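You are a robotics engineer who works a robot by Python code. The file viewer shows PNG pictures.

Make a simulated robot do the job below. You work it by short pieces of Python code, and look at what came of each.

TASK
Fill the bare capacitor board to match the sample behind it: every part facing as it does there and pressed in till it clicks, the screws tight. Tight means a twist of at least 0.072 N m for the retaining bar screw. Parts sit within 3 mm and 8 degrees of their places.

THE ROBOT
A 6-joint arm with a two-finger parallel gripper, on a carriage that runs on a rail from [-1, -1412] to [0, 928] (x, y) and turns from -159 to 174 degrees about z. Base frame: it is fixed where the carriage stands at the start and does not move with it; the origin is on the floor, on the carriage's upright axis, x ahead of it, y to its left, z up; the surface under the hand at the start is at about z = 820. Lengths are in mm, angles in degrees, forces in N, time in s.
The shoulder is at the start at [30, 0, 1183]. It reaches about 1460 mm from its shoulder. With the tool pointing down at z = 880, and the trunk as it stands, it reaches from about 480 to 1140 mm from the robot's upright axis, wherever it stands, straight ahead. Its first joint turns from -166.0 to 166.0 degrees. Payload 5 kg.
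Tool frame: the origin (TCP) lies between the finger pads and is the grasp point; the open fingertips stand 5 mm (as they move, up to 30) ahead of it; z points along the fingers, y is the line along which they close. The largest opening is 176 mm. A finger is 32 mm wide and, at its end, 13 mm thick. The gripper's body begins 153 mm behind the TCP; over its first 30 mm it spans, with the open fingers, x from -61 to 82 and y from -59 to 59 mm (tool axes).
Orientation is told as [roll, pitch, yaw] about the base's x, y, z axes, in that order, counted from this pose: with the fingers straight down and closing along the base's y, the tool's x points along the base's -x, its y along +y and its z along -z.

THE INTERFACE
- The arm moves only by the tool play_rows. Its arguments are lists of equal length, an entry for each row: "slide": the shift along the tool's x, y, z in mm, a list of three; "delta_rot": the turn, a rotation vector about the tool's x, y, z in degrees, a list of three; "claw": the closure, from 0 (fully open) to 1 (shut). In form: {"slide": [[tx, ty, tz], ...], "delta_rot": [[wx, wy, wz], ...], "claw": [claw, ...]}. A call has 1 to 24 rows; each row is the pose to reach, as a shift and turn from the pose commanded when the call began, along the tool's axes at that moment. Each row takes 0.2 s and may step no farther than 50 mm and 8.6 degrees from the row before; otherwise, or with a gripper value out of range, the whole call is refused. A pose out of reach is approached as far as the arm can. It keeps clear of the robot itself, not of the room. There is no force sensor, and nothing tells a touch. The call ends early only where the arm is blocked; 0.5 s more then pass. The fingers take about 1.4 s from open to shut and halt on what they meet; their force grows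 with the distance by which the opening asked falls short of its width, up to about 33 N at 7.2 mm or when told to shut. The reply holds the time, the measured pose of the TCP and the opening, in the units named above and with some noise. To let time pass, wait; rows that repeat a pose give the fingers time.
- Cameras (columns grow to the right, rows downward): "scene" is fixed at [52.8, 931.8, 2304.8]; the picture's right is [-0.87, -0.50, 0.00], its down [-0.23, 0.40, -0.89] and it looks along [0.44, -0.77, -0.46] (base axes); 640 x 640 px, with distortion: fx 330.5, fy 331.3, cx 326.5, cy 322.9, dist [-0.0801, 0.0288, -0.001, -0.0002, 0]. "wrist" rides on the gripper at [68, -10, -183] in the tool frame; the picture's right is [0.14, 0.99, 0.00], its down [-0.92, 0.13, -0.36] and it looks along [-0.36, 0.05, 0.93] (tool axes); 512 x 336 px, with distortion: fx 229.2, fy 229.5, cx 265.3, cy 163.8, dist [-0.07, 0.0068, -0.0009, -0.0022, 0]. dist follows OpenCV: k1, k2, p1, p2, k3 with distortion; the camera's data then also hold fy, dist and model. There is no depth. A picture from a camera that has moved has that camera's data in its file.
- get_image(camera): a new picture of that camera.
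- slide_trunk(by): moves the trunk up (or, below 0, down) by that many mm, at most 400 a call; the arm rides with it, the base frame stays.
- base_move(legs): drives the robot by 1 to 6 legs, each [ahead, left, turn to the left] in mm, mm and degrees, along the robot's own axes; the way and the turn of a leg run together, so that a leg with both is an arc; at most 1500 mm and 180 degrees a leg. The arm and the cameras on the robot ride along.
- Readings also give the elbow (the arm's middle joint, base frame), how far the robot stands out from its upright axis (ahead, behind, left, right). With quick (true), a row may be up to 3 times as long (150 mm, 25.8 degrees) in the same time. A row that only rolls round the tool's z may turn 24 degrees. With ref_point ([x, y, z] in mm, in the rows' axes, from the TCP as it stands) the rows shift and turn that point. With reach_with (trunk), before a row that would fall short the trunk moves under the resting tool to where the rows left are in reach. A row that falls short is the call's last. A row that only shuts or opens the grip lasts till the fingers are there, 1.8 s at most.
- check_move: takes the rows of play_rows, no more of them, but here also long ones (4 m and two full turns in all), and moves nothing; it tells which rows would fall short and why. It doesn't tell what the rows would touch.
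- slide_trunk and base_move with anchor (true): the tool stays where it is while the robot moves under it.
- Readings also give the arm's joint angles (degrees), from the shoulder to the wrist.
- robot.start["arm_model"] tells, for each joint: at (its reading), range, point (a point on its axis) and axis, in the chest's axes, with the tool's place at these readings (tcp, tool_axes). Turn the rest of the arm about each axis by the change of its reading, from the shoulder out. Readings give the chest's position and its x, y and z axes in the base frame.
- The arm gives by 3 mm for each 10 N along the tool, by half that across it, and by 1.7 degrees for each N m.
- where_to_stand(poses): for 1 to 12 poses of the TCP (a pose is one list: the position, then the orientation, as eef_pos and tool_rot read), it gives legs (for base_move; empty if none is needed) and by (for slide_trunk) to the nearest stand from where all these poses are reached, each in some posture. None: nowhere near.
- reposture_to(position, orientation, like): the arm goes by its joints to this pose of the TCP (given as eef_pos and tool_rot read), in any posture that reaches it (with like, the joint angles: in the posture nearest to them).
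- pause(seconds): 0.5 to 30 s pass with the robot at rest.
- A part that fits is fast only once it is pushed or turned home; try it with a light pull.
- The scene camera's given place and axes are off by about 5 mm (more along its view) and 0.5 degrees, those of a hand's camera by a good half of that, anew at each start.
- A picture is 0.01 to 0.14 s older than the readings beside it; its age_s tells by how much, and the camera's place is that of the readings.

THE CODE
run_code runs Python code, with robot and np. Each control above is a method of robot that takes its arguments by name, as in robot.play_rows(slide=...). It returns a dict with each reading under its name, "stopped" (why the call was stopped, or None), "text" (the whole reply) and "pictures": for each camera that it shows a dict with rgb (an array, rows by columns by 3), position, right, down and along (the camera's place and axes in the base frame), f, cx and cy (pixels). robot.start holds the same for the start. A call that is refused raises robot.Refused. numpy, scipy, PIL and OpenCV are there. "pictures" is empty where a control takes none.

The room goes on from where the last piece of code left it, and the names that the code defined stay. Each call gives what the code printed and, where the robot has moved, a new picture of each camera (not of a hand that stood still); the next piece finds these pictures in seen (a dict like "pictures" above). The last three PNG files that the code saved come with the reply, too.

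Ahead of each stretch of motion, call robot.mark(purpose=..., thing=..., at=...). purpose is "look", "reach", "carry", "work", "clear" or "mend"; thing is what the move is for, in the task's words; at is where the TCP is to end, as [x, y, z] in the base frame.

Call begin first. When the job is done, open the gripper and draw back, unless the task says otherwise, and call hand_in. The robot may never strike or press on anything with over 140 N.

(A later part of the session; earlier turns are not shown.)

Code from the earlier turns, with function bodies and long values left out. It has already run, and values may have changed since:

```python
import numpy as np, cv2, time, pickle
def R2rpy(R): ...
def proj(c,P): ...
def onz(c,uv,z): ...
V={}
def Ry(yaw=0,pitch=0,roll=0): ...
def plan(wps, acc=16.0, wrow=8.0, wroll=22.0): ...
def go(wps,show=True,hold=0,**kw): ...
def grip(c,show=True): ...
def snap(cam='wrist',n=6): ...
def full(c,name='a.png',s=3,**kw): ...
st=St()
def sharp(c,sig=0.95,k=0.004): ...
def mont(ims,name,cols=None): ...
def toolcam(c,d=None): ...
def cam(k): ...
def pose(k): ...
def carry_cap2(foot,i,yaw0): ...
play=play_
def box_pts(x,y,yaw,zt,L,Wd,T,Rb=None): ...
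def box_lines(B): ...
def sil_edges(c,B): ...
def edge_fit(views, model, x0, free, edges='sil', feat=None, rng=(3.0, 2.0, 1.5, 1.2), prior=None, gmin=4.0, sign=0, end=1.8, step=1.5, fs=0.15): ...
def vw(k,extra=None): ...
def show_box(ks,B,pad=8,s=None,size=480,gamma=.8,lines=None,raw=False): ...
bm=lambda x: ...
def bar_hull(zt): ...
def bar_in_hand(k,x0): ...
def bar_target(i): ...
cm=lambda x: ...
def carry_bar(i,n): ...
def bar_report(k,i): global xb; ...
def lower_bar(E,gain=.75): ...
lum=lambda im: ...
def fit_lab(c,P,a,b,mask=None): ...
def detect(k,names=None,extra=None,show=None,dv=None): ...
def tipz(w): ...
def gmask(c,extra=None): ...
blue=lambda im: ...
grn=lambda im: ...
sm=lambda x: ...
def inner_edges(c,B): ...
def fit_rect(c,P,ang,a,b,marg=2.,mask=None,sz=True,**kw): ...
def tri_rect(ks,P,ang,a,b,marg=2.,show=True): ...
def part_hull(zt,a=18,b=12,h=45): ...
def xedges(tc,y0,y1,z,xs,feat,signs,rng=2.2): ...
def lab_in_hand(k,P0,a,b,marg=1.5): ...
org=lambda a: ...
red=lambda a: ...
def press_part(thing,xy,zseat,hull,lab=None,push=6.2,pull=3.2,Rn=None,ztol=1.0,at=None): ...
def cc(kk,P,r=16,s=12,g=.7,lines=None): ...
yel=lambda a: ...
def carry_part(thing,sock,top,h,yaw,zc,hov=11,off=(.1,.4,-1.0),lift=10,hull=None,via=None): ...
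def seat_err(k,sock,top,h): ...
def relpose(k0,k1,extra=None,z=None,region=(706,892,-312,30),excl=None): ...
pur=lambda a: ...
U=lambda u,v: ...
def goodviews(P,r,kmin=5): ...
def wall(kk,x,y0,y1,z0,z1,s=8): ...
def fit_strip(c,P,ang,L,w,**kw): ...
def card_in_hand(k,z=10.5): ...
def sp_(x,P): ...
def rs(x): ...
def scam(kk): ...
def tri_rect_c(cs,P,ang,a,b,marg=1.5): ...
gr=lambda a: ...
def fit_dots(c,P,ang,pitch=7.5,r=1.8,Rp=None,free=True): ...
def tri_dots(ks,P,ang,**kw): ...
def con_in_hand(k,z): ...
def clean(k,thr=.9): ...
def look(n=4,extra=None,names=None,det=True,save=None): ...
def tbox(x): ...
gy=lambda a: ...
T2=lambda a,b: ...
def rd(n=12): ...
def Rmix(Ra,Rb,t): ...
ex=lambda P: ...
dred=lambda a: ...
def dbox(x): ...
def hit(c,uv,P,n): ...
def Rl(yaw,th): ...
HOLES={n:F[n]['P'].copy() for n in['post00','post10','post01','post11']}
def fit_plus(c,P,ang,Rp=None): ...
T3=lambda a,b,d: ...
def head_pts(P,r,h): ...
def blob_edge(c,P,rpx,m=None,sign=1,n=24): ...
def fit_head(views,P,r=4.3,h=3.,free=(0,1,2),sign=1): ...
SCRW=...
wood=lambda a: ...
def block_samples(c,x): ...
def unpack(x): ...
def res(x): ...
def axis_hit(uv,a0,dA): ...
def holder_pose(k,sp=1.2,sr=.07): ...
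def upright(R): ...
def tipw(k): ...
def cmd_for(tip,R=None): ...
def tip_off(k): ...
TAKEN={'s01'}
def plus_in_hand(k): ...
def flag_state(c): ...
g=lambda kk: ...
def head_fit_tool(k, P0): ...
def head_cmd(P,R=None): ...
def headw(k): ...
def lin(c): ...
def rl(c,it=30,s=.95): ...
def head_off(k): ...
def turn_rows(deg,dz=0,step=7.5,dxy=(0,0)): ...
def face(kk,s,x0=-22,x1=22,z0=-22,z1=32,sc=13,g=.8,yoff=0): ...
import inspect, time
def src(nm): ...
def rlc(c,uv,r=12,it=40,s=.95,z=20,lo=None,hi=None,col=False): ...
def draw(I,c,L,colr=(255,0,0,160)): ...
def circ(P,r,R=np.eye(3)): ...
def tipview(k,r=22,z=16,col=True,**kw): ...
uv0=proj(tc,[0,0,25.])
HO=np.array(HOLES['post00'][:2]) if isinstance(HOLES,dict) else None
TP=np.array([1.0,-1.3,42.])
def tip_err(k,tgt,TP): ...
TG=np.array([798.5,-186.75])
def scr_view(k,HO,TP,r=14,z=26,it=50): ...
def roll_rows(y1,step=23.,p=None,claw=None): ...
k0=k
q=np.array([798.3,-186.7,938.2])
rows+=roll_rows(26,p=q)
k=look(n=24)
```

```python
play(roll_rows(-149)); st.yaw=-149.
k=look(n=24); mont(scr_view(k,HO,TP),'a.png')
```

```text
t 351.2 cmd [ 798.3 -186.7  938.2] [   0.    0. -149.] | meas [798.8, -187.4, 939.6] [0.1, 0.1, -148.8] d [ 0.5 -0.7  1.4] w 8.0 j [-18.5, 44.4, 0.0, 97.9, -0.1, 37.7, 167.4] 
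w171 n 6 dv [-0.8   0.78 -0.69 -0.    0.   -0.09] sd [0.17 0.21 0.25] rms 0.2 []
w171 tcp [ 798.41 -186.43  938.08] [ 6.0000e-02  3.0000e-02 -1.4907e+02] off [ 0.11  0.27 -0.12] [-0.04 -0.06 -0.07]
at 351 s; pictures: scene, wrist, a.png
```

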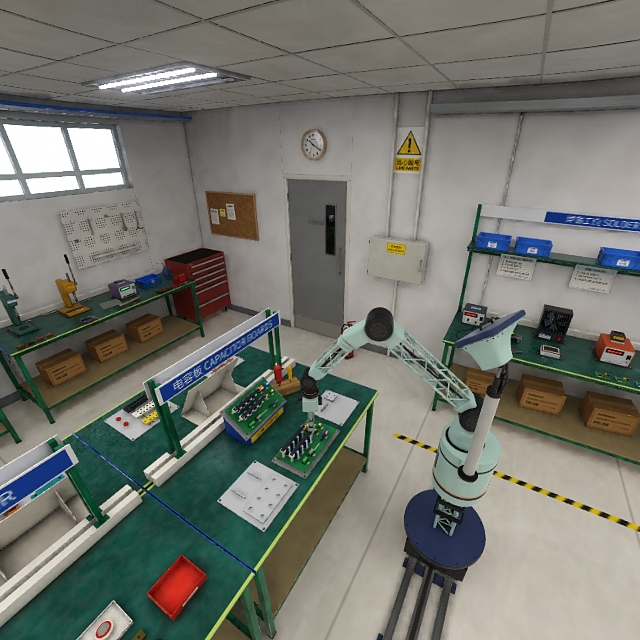

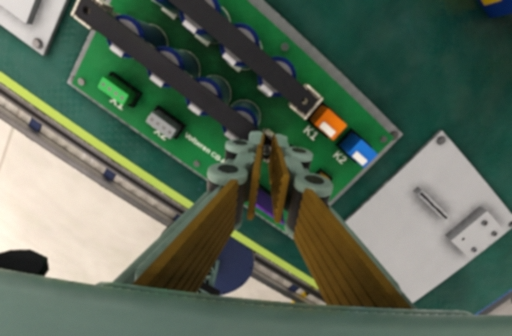

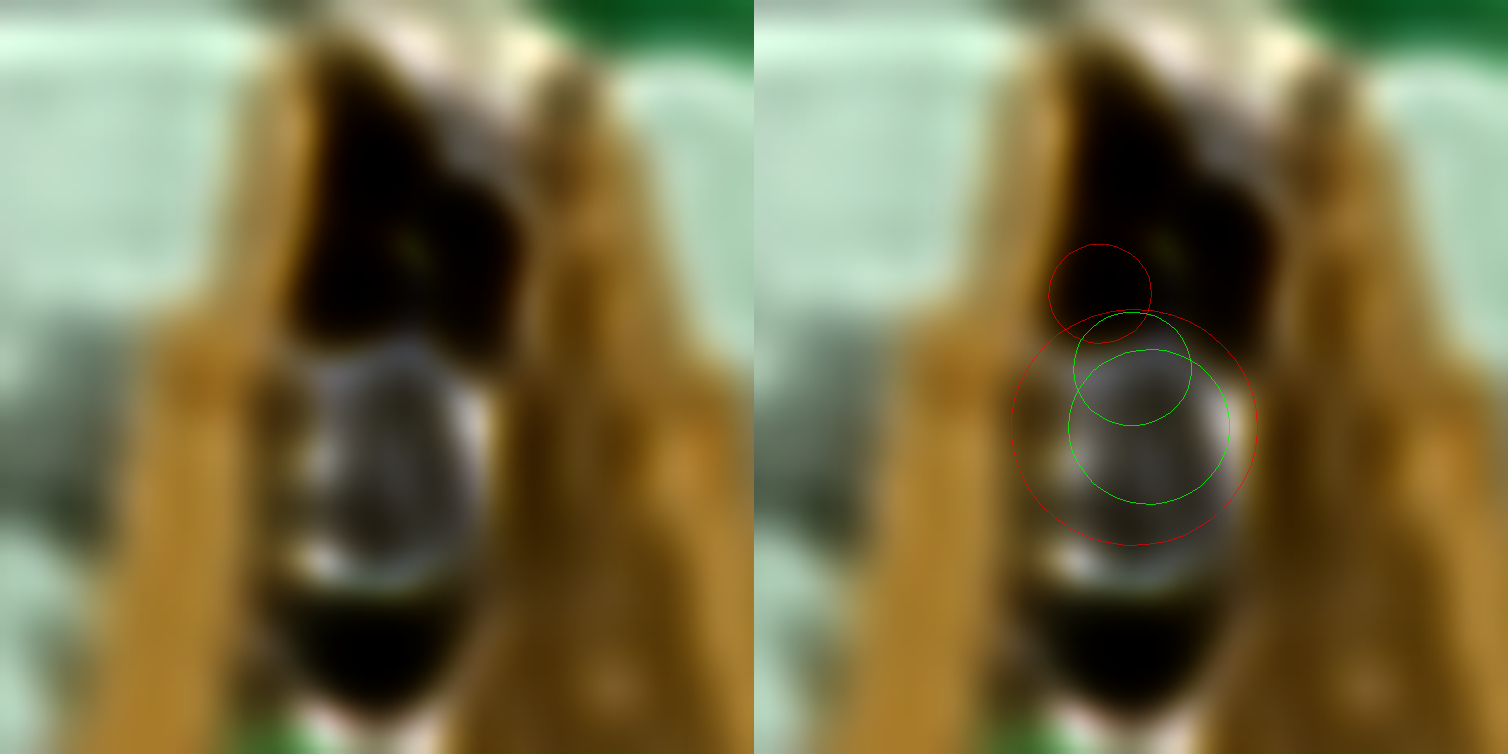

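```python
robot.mark(purpose='clear',thing='retaining bar screw',at=[798.3,-186.7,965])
grip(.905)
k=look(n=30); KR1=k
c=cam(k); I=rlc(c,proj(c,np.r_[HO[:2],916]),r=12,z=30,col=True,it=50); I1=I.copy(); I1.org=I.org
draw(I1,c,[circ(np.r_[HO[:2],914.4],4.3),circ(np.r_[HO[:2],917.9],4.3)])
mont([I,I1],'a.png')
```

```text
t 351.9 cmd [ 798.3 -186.7  938.2] [   0.    0. -149.] | meas [800.2, -187.0, 939.5] [-0.1, 0.1, -149.2] d [ 1.9 -0.3  1.3] w 16.3 j [-18.5, 44.4, 0.0, 97.6, 0.0, 37.9, 167.6] 
w172 n 5 dv [ 0.38  0.72  0.45  0.01 -0.02 -0.01] sd [0.18 0.22 0.29] rms 0.22 []
w172 tcp [ 799.57 -186.84  938.03] [-3.000e-02  1.200e-01 -1.493e+02] off [ 1.27 -0.14 -0.17] [ 0.08 -0.08 -0.3 ]
at 352 s; pictures: scene, wrist, a.png
```

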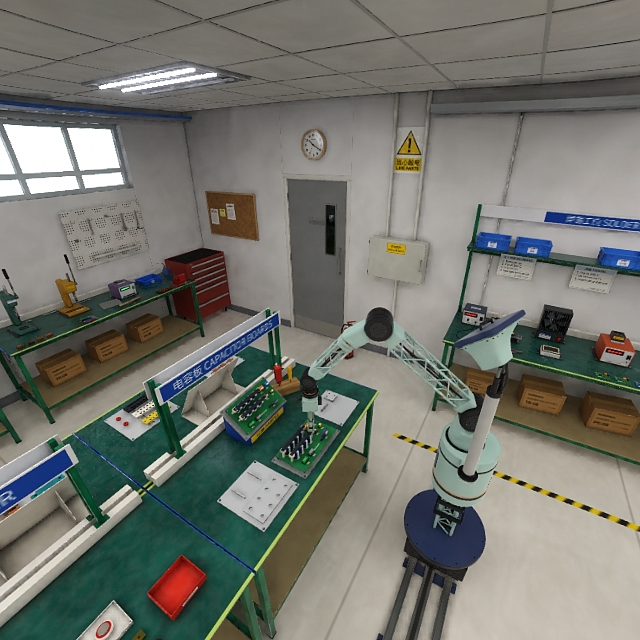

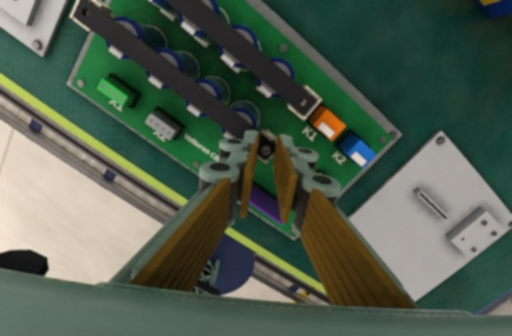

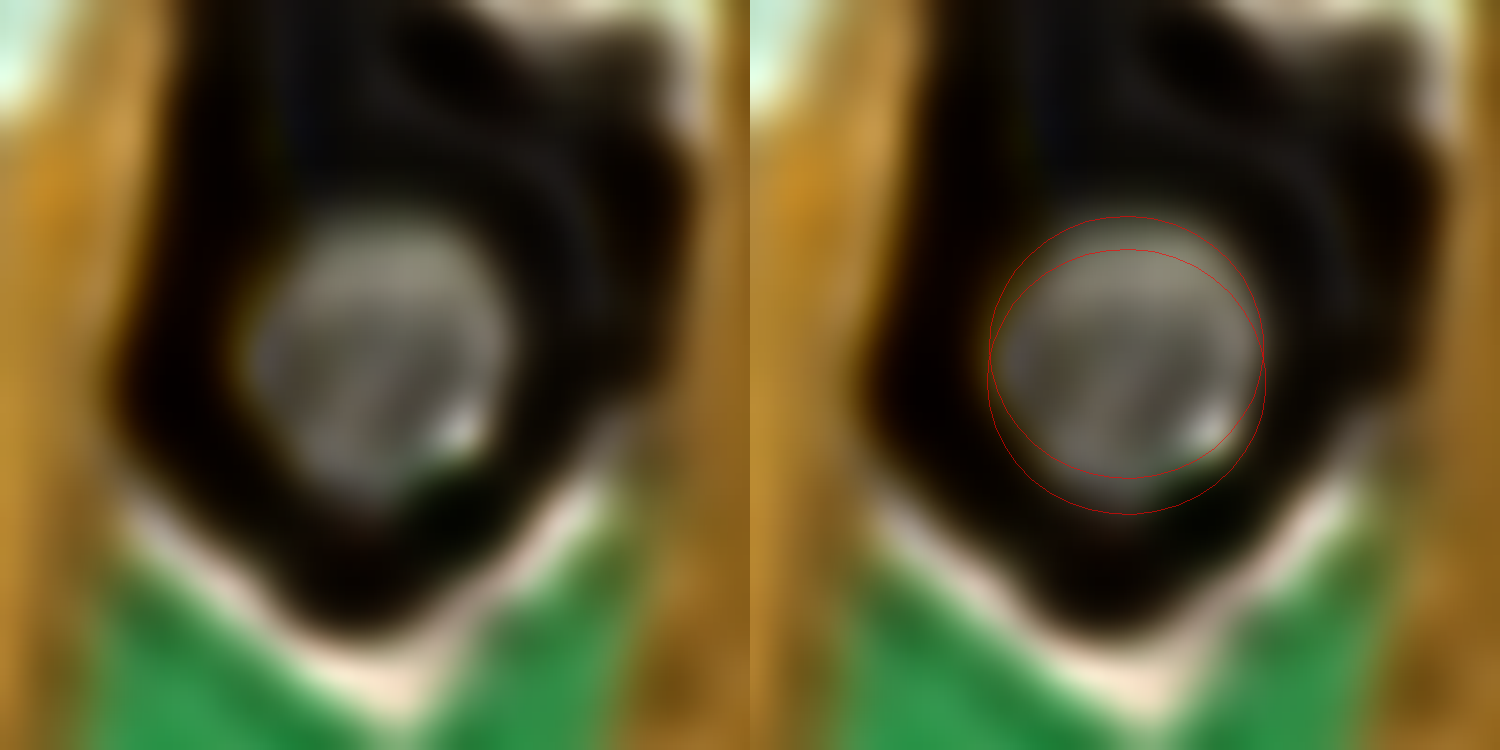

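```python
def to_screw(n,yaw1,zup=968):
    S=np.r_[SCRW[n]]+[-.8,1.6]
    robot.mark(purpose='reach',thing='retaining bar screw',at=[round(S[0],1),round(S[1],1),868])
    p0=st.p.copy(); y0=st.yaw; A=np.r_[p0[:2],zup]; Bp=np.r_[p0[:2]+(S-p0[:2])*np.clip((-345-p0[1])/(S[1]-p0[1]),.2,.8),zup-4]; C=np.r_[S+(p0[:2]-S)/np.linalg.norm(p0[:2]-S)*18,905]; D=np.r_[S,880]
    L=np.cumsum([np.linalg.norm(b-a)*f for a,b,f in[(p0,A,.8),(A,Bp,1),(Bp,C,1),(C,D,1.2)]]); ys=y0+(yaw1-y0)*L/L[-1]
    rows=plan([dict(p=A,R=Ry(ys[0]),r=16,v=16),dict(p=Bp,R=Ry(ys[1]),r=70),dict(p=C,R=Ry(ys[2]),r=20),dict(p=D,R=Ry(yaw1),v=14)])
    print(len(rows),'rows'); return rows
rows=to_screw('s00',10.)
for p,R,c in rows: print(np.round(p,1),np.round(R2rpy(R)[2],1))
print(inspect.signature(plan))
```

```text
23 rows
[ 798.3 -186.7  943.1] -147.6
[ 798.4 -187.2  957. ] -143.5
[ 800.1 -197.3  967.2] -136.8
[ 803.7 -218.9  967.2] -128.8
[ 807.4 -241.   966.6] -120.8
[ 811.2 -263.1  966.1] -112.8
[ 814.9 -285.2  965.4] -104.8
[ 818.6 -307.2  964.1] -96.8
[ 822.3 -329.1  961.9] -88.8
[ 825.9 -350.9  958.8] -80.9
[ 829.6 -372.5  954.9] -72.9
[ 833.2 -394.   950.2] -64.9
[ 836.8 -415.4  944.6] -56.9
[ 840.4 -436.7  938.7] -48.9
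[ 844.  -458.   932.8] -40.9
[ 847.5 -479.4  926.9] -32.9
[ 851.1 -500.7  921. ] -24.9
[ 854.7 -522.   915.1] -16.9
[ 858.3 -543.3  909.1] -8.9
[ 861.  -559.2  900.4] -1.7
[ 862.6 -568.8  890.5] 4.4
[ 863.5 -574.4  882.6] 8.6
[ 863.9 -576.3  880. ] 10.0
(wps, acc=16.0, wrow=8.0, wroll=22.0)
at 352 s; pictures: none, as the robot has not moved
```

```python
play(rows); st.yaw=10.
k=look(n=20); 
def pick_view(k,n,z=24,r=15):
    c=cam(k); tc=toolcam(V[k]); I=rlc(c,proj(c,np.r_[SCRW[n],845]),r=r,z=z,col=True,it=40); I1=I.copy(); I1.org=I.org
    p,R=pose(k); draw(I1,c,[circ(np.r_[p[:2],842.5],4.3),circ(np.r_[p[:2],846],4.3)]); print('org',I.org); return [I,I1]
ims=pick_view(k,'s00'); mont(ims,'a.png')
```

```text
t 356.9 cmd [ 863.9 -576.3  880. ] [ 0.  0. 10.] | meas [863.1, -578.1, 878.2] [0.2, 0.1, 9.9] d [-0.8 -1.8 -1.8] w 16.3 j [9.2, 50.4, 0.0, 93.0, 0.4, 36.9, -19.5] 
w173 n 2 dv [ 0.4   0.05 -0.28 -0.02  0.01 -0.04] sd [0.34 0.44 0.41] rms 0.21 []
w173 tcp [ 862.8  -578.7   878.95] [0.25 0.2  9.96] off [-1.06 -2.4  -1.05] [ 0.21  0.24 -0.04]
org (np.float64(250.5), np.float64(132.5), 24)
at 357 s; pictures: scene, wrist, a.png
```

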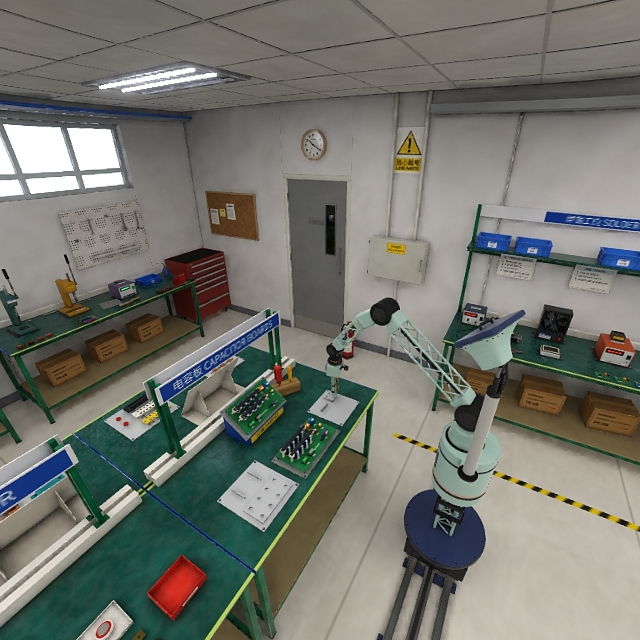

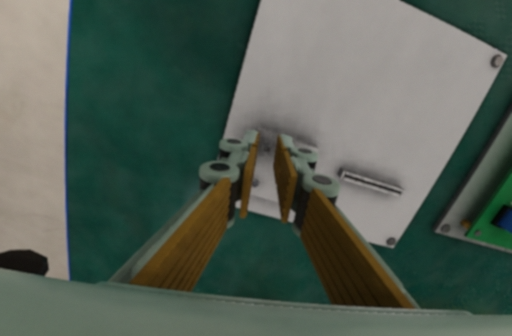

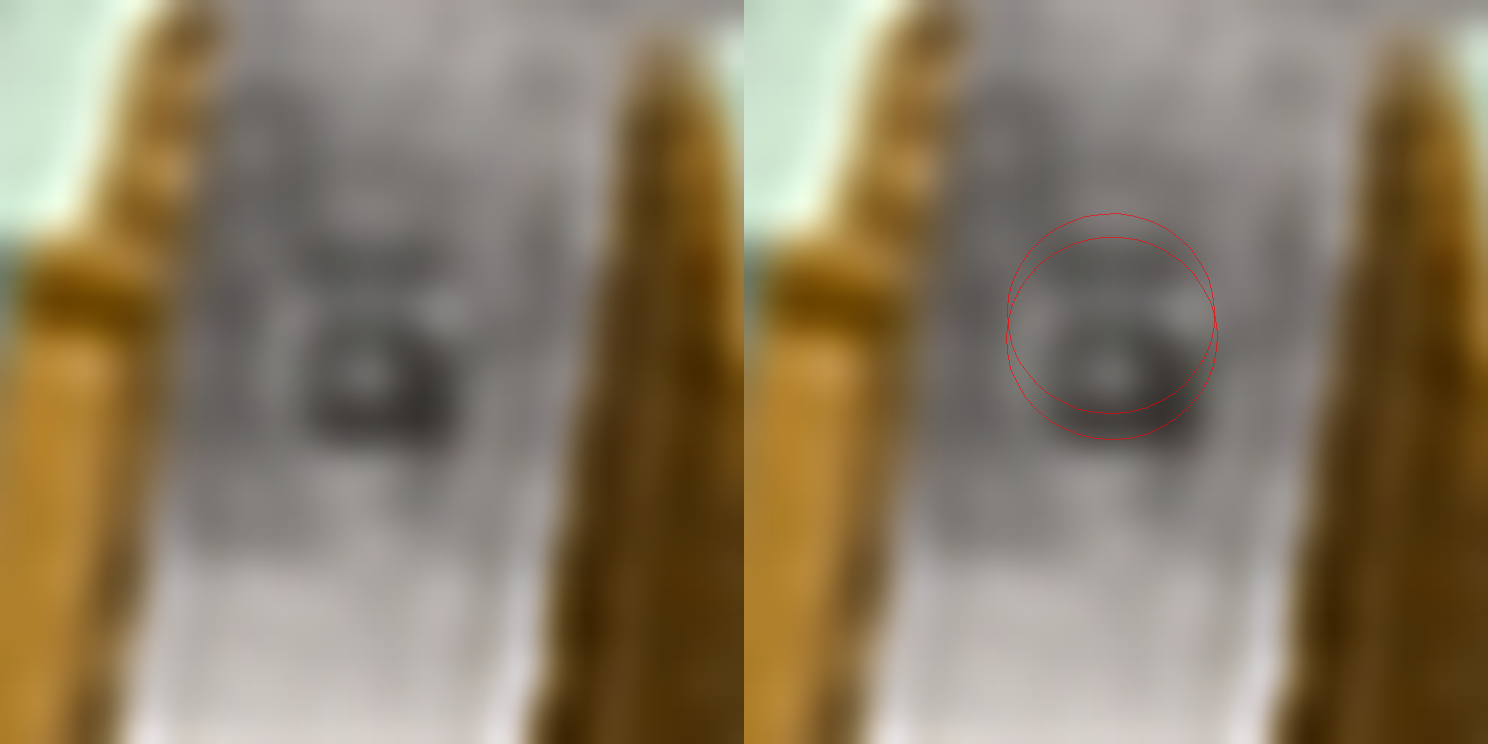

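```python
def pick_screw(k,px,bias=(0,-.6),zc=866.7):
    u0,v0,z=ims[0].org; c=cam(k); p,R=pose(k); P=onz(c,np.array([u0+px[0]/z,v0+px[1]/z]),846.); print('screw',np.round(P,2),'tool',np.round(R.T@(P-p),2))
    q=st.p[:2]+(P-p)[:2]*.9+bias
    rows=plan([dict(p=np.r_[q,875.5],R=st.R,v=5,r=1.5),dict(p=np.r_[q,zc],R=st.R,v=4)])
    rows+=[(rows[-1][0],st.R.copy(),st.claw),(rows[-1][0],st.R.copy(),1.0)]
    play(rows); return look(n=12)
KG=k=pick_screw(k,(368,374)); tipview(k).save('a.png')
```

```text
screw [ 864.22 -578.23  846.  ] tool [-1.59  0.07 32.94]
t 358.8 cmd [ 865.1 -576.5  866.7] [ 0.  0. 10.] | meas [865.2, -577.3, 868.7] [0.1, -0.3, 10.0] d [ 0.1 -0.8  2. ] w 8.8 j [9.1, 51.0, 0.0, 93.3, 0.4, 35.5, -19.4] 
w174 n 1 dv [ 0.37 -0.11 -0.01 -0.   -0.   -0.02] sd [0.39 0.52 0.43] rms 0.08 []
w174 tcp [ 864.34 -577.57  868.22] [ 0.04 -0.35  9.89] off [-0.8  -1.08  1.52] [ 0.1  -0.34 -0.11]
at 359 s; pictures: scene, wrist, a.png
```

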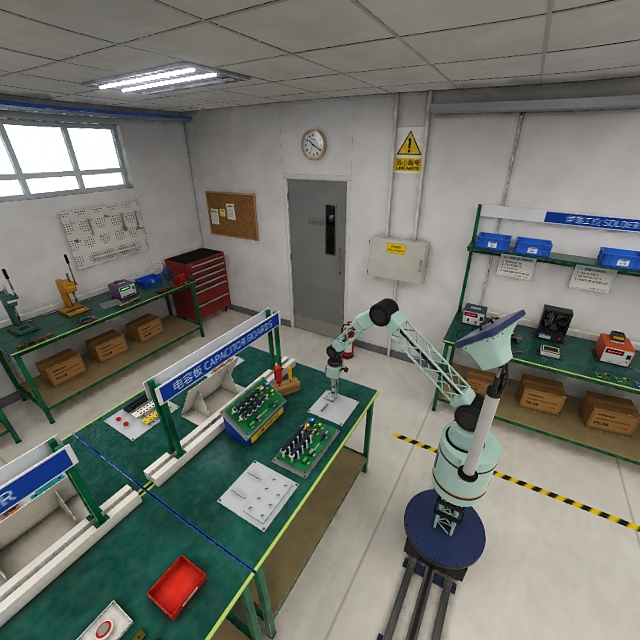

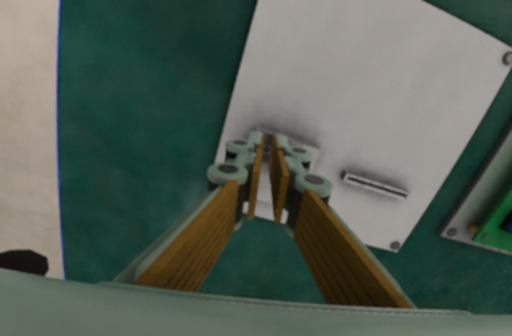

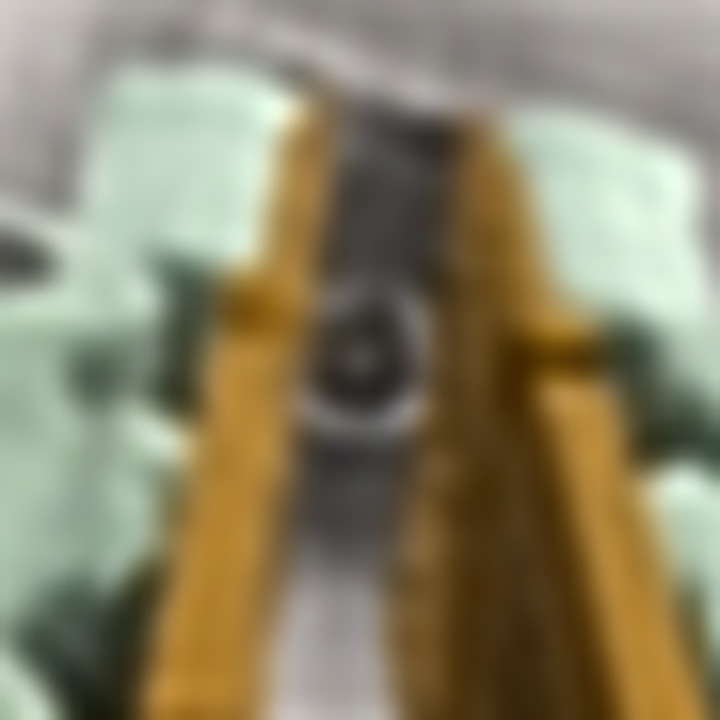

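```python
def lift_screw(n,post):
    robot.mark(purpose='carry',thing='retaining bar screw',at=[round(HOLES[post][0],1),round(HOLES[post][1],1),939])
    q=st.p[:2].copy()
    go([dict(p=np.r_[q,882],R=st.R,v=7,r=2),dict(p=np.r_[q+[-6,16],912],R=Ry(st.yaw+10),v=18)]); st.yaw+=10
    TAKEN.add(n) if isinstance(TAKEN,set) else TAKEN.append(n)
    k=look(n=36); tc=toolcam(V[k]); I=rlc(tc,uv0,r=12,z=30,col=True,it=60); I1=I.copy(); I1.org=I.org
    draw(I1,tc,[circ([0,0,26.],4.3),circ([0,0,22.5],4.3),circ([0,0,38.],2.4)]); mont([I,I1],'a.png'); return k
KH=k=lift_screw('s00','post01')
```

```text
t 360.5 cmd [ 859.1 -560.5  912. ] [ 0.  0. 20.] | meas [858.1, -560.4, 910.8] [0.2, 0.3, 19.7] d [-1.   0.1 -1.2] w 8.8 j [8.0, 47.9, 0.0, 93.9, 0.0, 38.6, -27.7] 
w175 n 5 dv [-1.01  0.58  0.23  0.01  0.01  0.06] sd [0.31 0.44 0.41] rms 0.18 []
w175 tcp [ 857.37 -561.41  911.06] [ 0.15  0.17 19.55] off [-1.77 -0.93 -0.94] [ 0.08  0.21 -0.45]
at 360 s; pictures: scene, wrist, a.png
```

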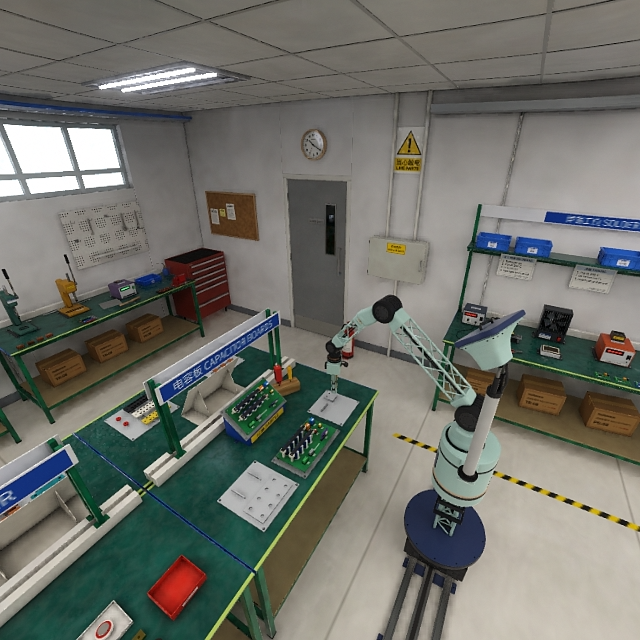

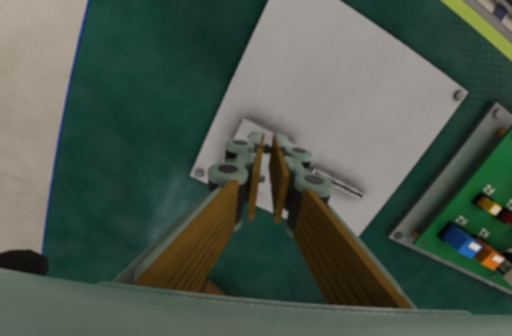

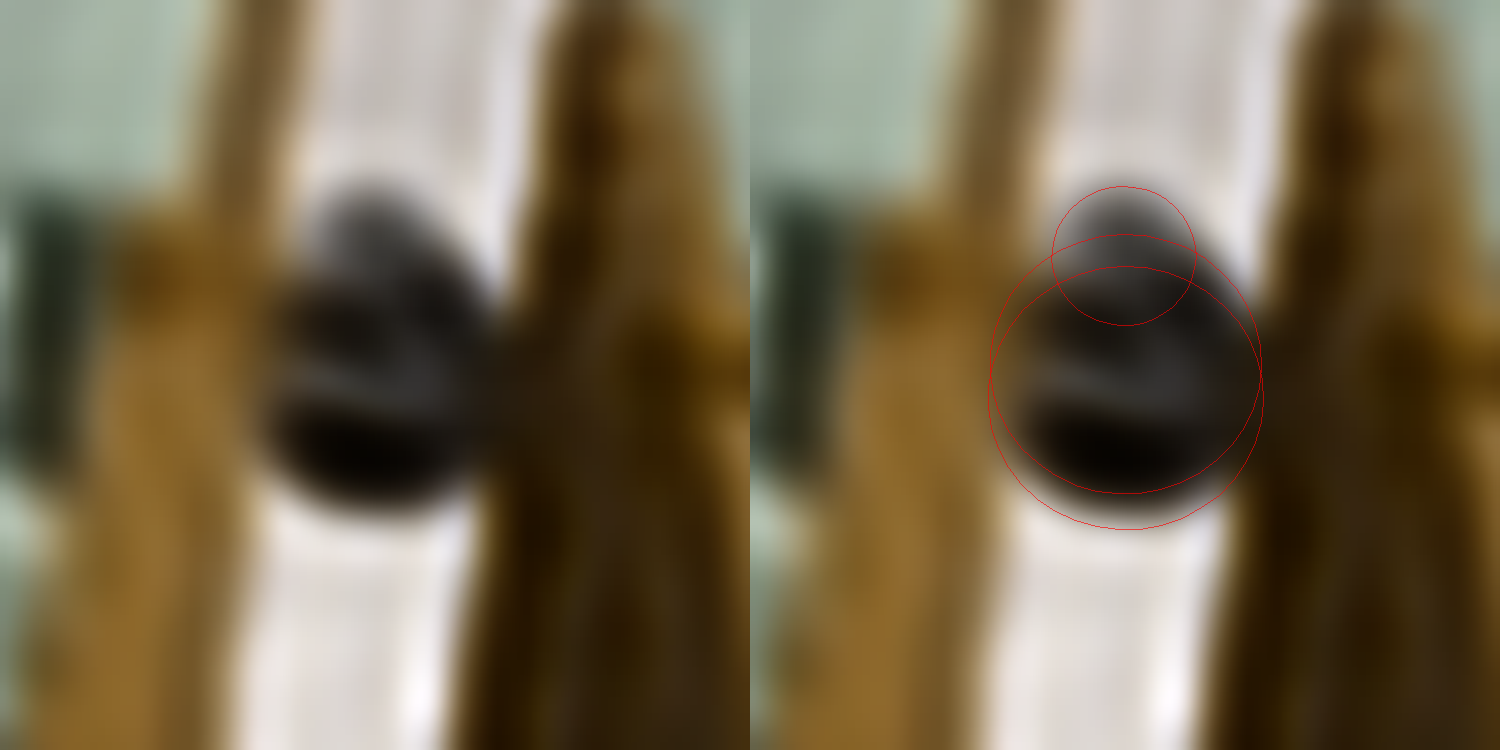

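```python
def to_post(post,yaw1,zup=975,zh=952):
    HO=HOLES[post][:2]; p0=st.p.copy(); y0=st.yaw
    A=np.r_[p0[:2]+(HO-p0[:2])*np.clip((-390-p0[1])/(HO[1]-p0[1]),.15,.6),zup]; Bp=np.r_[(A[:2]+HO)/2,zup]; C=np.r_[HO+(p0[:2]-HO)/np.linalg.norm(p0[:2]-HO)*22,zup-3]; D=np.r_[HO,zh]
    L=np.cumsum([np.linalg.norm(b-a)*f for a,b,f in[(p0,A,1),(A,Bp,1),(Bp,C,1),(C,D,1.3)]]); ys=y0+(yaw1-y0)*L/L[-1]
    rows=plan([dict(p=A,R=Ry(ys[0]),r=70),dict(p=Bp,R=Ry(ys[1]),r=30),dict(p=C,R=Ry(ys[2]),r=20),dict(p=D,R=Ry(yaw1),v=12)])
    print(len(rows),'rows; lowest tip over the board',min(p[2]-38 for p,R,c in rows if p[1]>-330 and np.linalg.norm(p[:2]-HO)>15)); return rows
HO=HOLES['post01'][:2].copy(); TP=np.array([.1,0,38.]); TG=HO+[0,-.25]
rows=to_post('post01',186.); play(rows); st.yaw=186.
k=look(n=24); e,t=tip_err(k,TG,TP); full(sharp(cam(k),.9,.02),'a.png'); mont(scr_view(k,HO,TP),'b.png')
```

```text
25 rows; lowest tip over the board 929.4188161693995
long path 25
t 366.6 cmd [798.8   5.4 952. ] [   0.    0. -174.] | meas [799.4, 5.0, 951.9] [-0.3, 0.3, -174.0] d [ 0.6 -0.4 -0.1] w 8.5 j [-30.2, 48.7, 0.0, 84.9, 0.2, 46.1, -155.8] 
w176 n 4 dv [ 0.38  0.01  0.15  0.   -0.02  0.01] sd [0.25 0.3  0.4 ] rms 0.14 []
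w176 tcp [799.2    3.95 952.45] [-4.100e-01  5.000e-02 -1.742e+02] off [ 0.42 -1.47  0.45] [ 0.41 -0.01 -0.2 ]
  tip [799.3    4.23 914.45] err [ 0.53 -0.94]
at 367 s; pictures: scene, wrist, a.png, b.png
```

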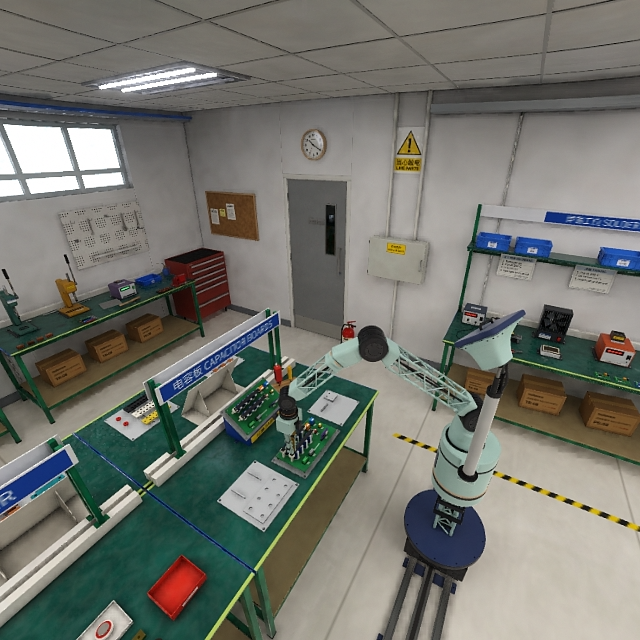

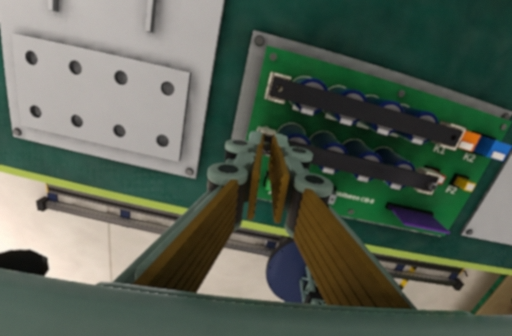

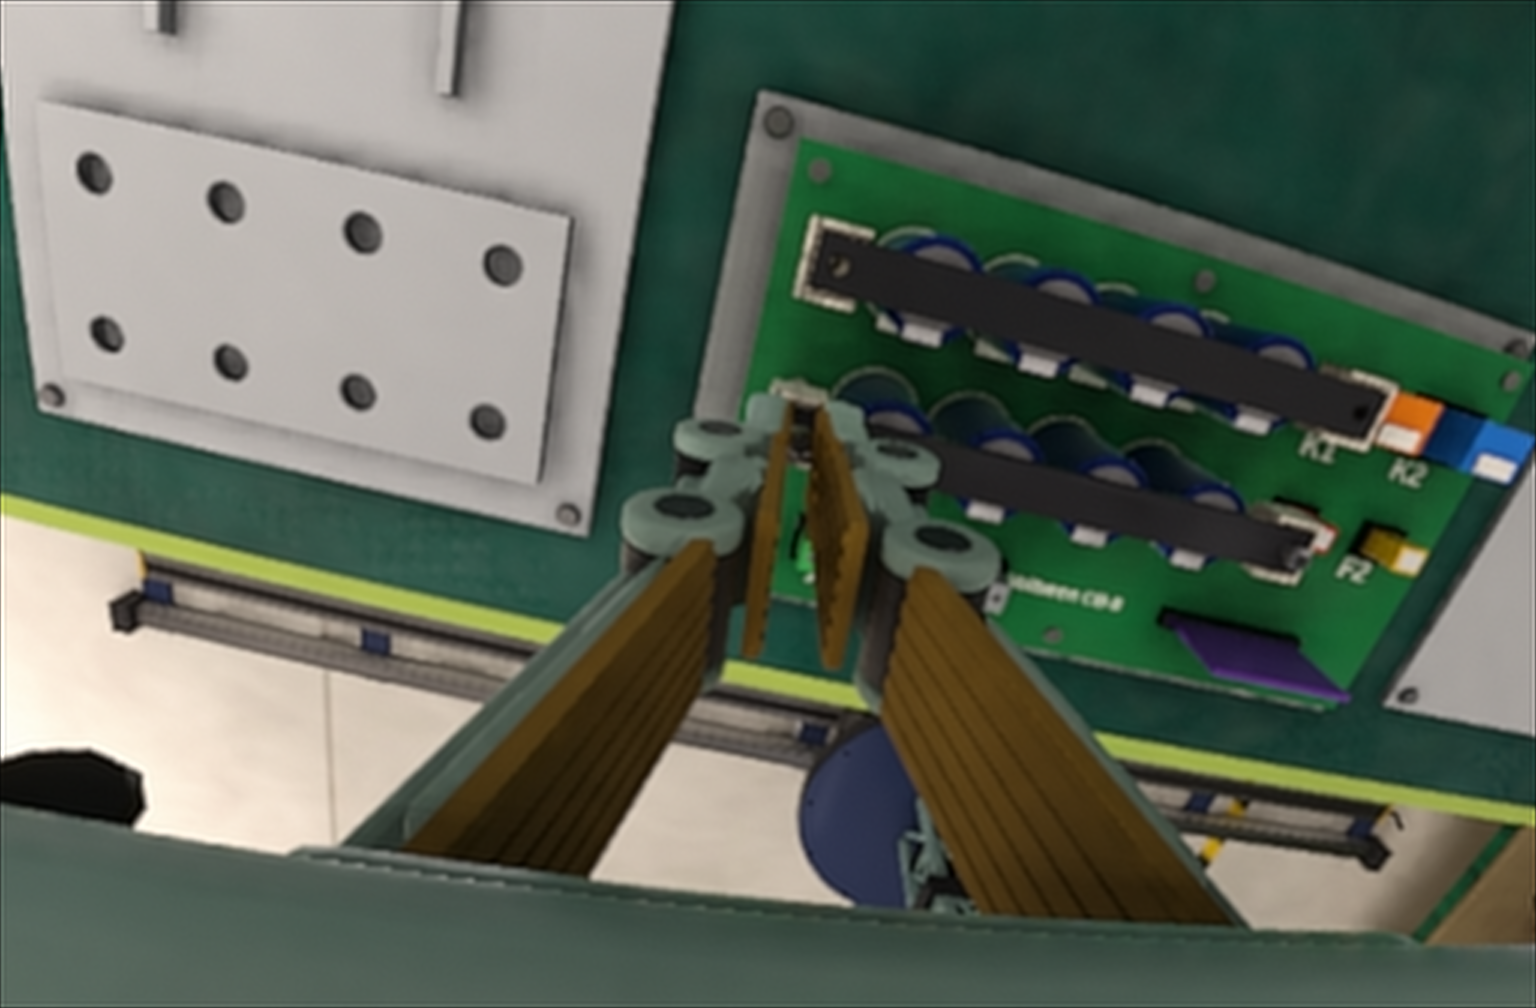

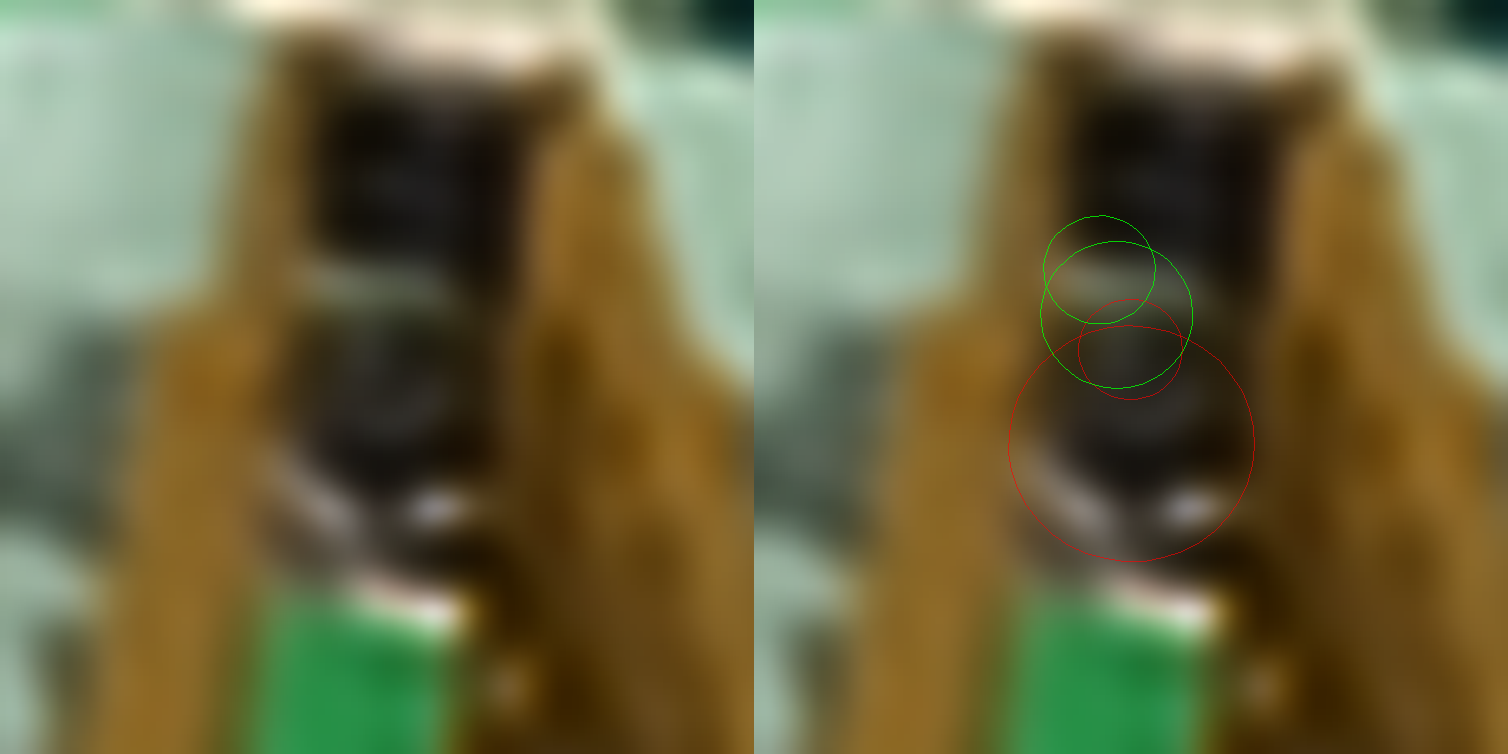

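```python
V[k]['rgb']=snap(n=60)['rgb']
ims=[]
for kk in [KG,KH,k]:
    tc=toolcam(V[kk]); I=rlc(tc,uv0,r=11,z=24,col=True,it=80,lo=0.08,hi=.55); draw(I,tc,[circ([0,0,26.],4.3),circ([0,0,22.5],4.3),circ([0,0,38.],2.4)],(255,0,0,90)); ims.append(I)
c=cam(k); H0=HOLES['post00'][:2]
for dr in (0,1):
    I=rlc(c,proj(c,np.r_[H0,914]),r=11,z=24,col=True,it=80,lo=0.08,hi=.6)
    if dr: draw(I,c,[circ(np.r_[H0,914.4],4.3),circ(np.r_[H0,917.9],4.3),circ(np.r_[H0,908.3],2.5)])
    ims.append(I)
mont(ims,'a.png',3)
```

```text
at 367 s; pictures: a.png
```

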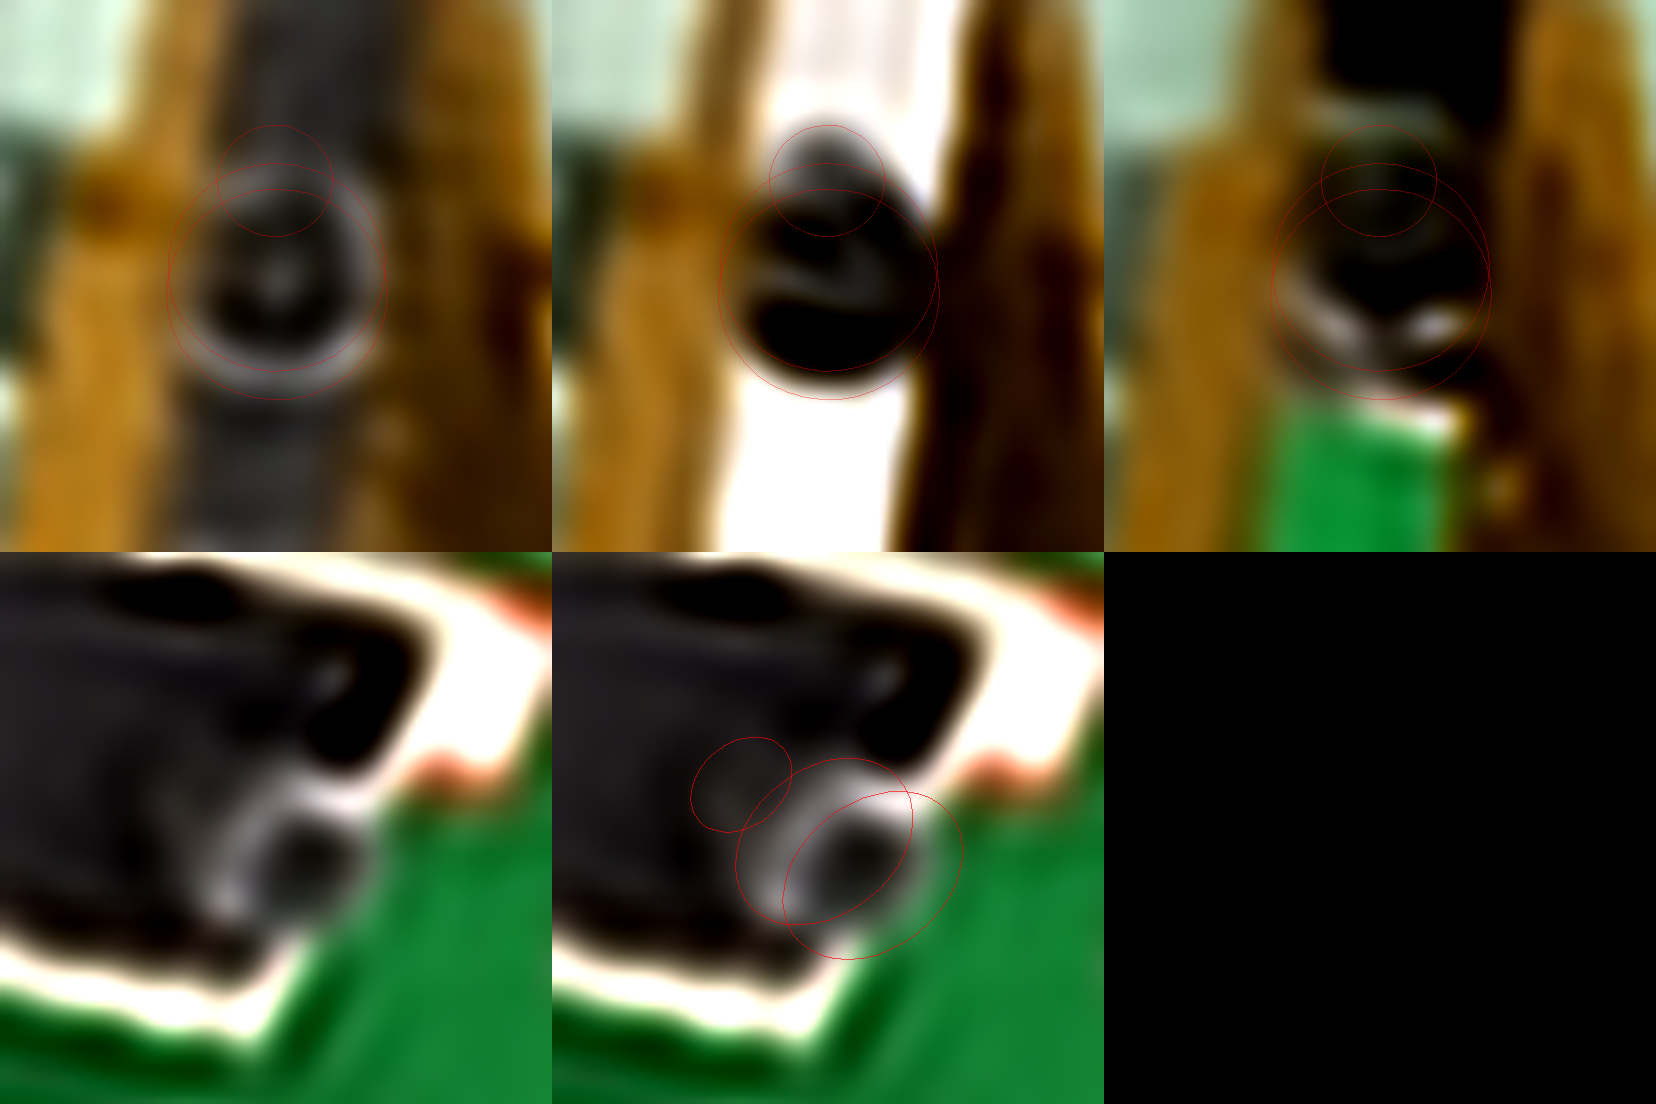

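```python
k0=k; TP=np.array([1.3,0,38.]); e,t=tip_err(k,TG,TP)
go([dict(p=np.r_[st.p[:2]-e*[.9,.7],948.6],R=st.R,v=3)])
k=look(n=50); e,t=tip_err(k,TG,TP)
def zoomset(ks,lo=.08,hi=.55):
    out=[]
    for kk in ks:
        tc=toolcam(V[kk]); I=rlc(tc,uv0+[0,-1],r=12,z=24,col=True,it=70,lo=lo,hi=hi); I1=I.copy(); I1.org=I.org
        draw(I1,tc,[circ([TP[0],TP[1]*.0,26.],4.3),circ([TP[0],0,23],4.3),circ(TP,2.4)],(255,0,0,120)); draw(I1,cam(kk),[circ(np.r_[HO+[0,-.75],908.3],3),circ(np.r_[HO,902.4],2.25)],(0,255,0,160)); out.append((I,I1))
    return [o[0] for o in out]+[o[1] for o in out]
mont(zoomset([k0,k]),'a.png',2)
```

```text
tip [800.5    4.35 914.45] err [ 1.72 -0.82]
t 367.3 cmd [797.2   6.  948.6] [   0.    0. -174.] | meas [797.3, 5.7, 948.1] [-0.3, 0.2, -174.1] d [ 0.1 -0.3 -0.5] w 8.5 j [-30.3, 48.9, 0.0, 85.2, 0.2, 45.7, -155.6] 
w177 n 4 dv [ 0.97 -0.11 -0.36  0.04 -0.03  0.02] sd [0.25 0.3  0.39] rms 0.15 []
w177 tcp [796.78   5.51 948.66] [-3.3000e-01  1.5000e-01 -1.7421e+02] off [-0.44 -0.48  0.06] [ 0.34 -0.11 -0.21]
  tip [798.15   5.87 910.66] err [-0.62  0.7 ]
at 367 s; pictures: scene, wrist, a.png
```

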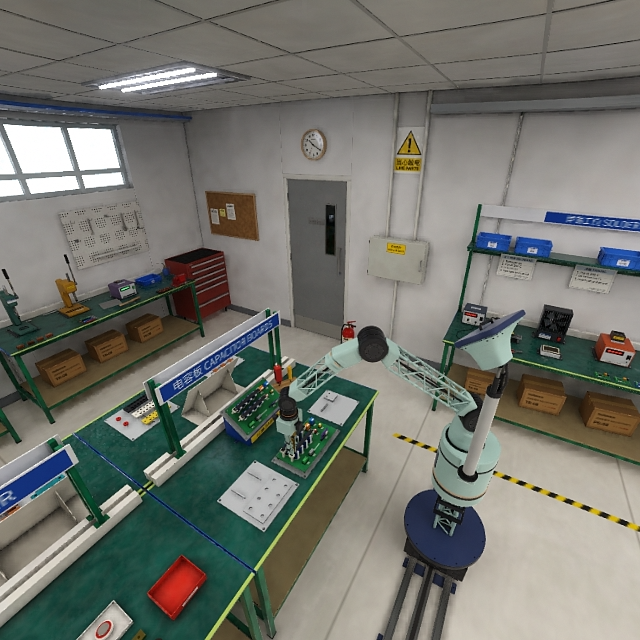

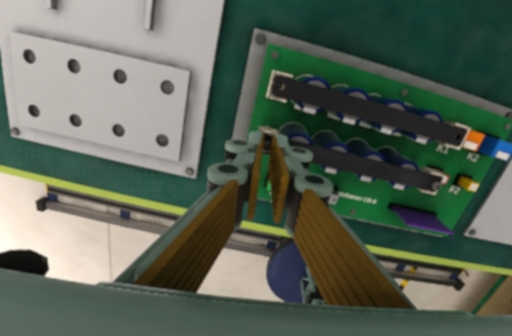

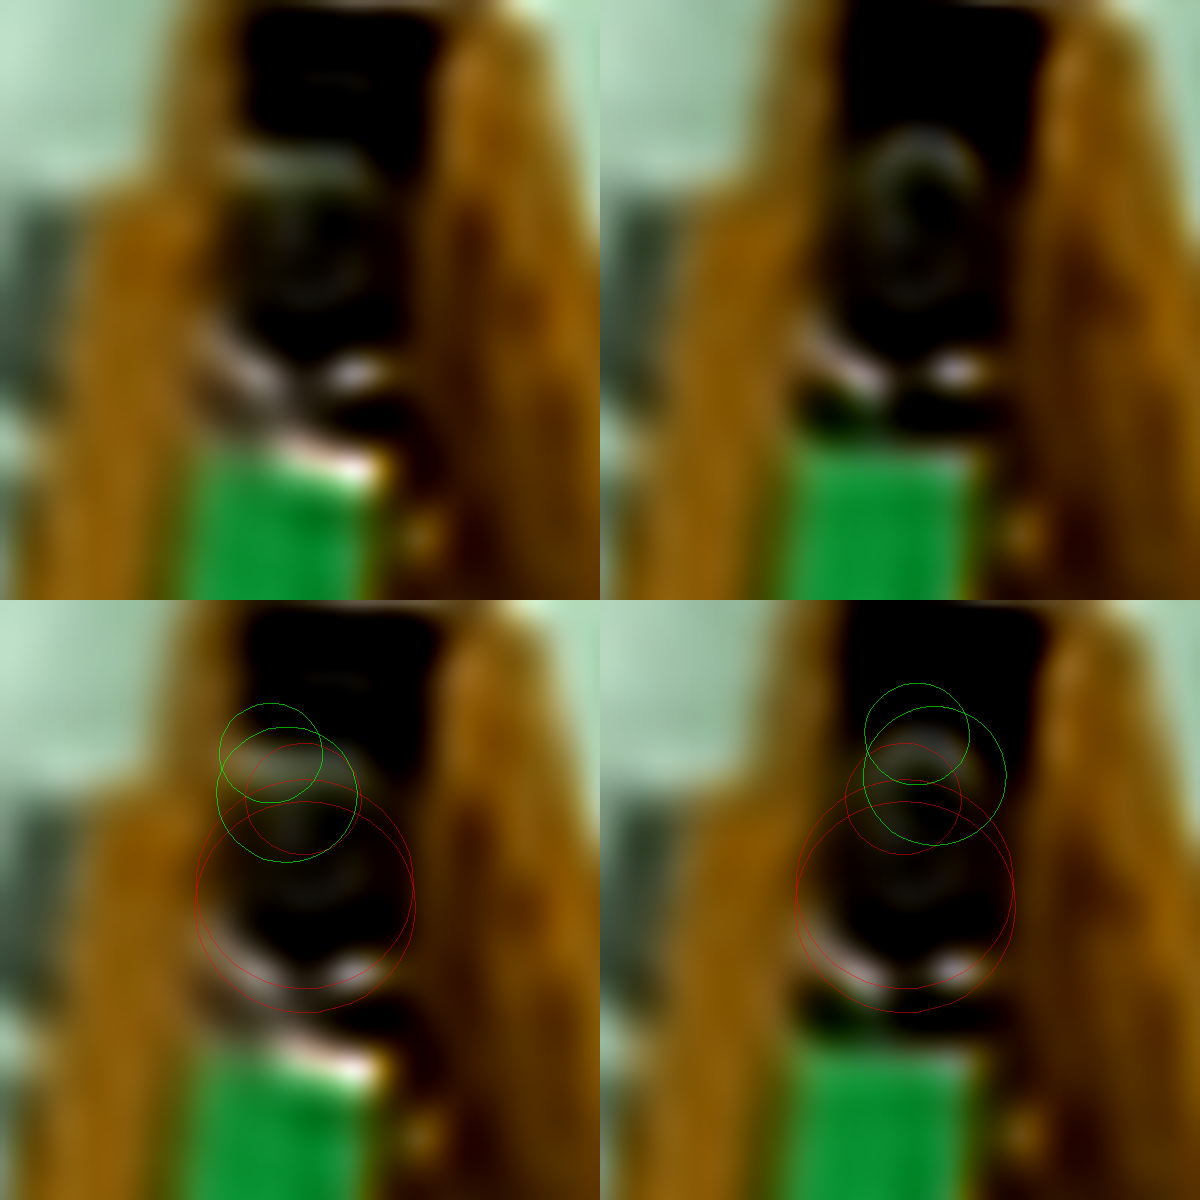

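```python
k0=k; TP=np.array([.5,0,38.]); e,t=tip_err(k,TG,TP)
q=st.p[:2]-e*[.7,.7]
go([dict(p=np.r_[q,947.8],R=st.R,v=1.5,r=.2),dict(p=np.r_[q,944.8],R=st.R,v=1.5)])
k=look(n=40); e,t=tip_err(k,TG,TP)
mont(zoomset([k0,k]),'a.png',2)
```

```text
tip [797.36   5.79 910.66] err [-1.42  0.62]
t 368.0 cmd [798.2   5.6 944.8] [   0.    0. -174.] | meas [798.6, 5.6, 946.2] [-0.3, 0.2, -174.1] d [0.4 0.  1.4] w 8.5 j [-30.3, 49.1, 0.0, 85.0, 0.2, 45.7, -155.7] 
w178 n 3 dv [ 0.15 -0.14  0.45 -0.02 -0.02 -0.01] sd [0.25 0.29 0.41] rms 0.16 []
w178 tcp [798.54   4.85 945.88] [-3.1000e-01  3.0000e-02 -1.7423e+02] off [ 0.32 -0.71  1.08] [ 0.31 -0.   -0.23]
  tip [799.04   5.1  907.88] err [ 0.26 -0.06]
at 368 s; pictures: scene, wrist, a.png
```

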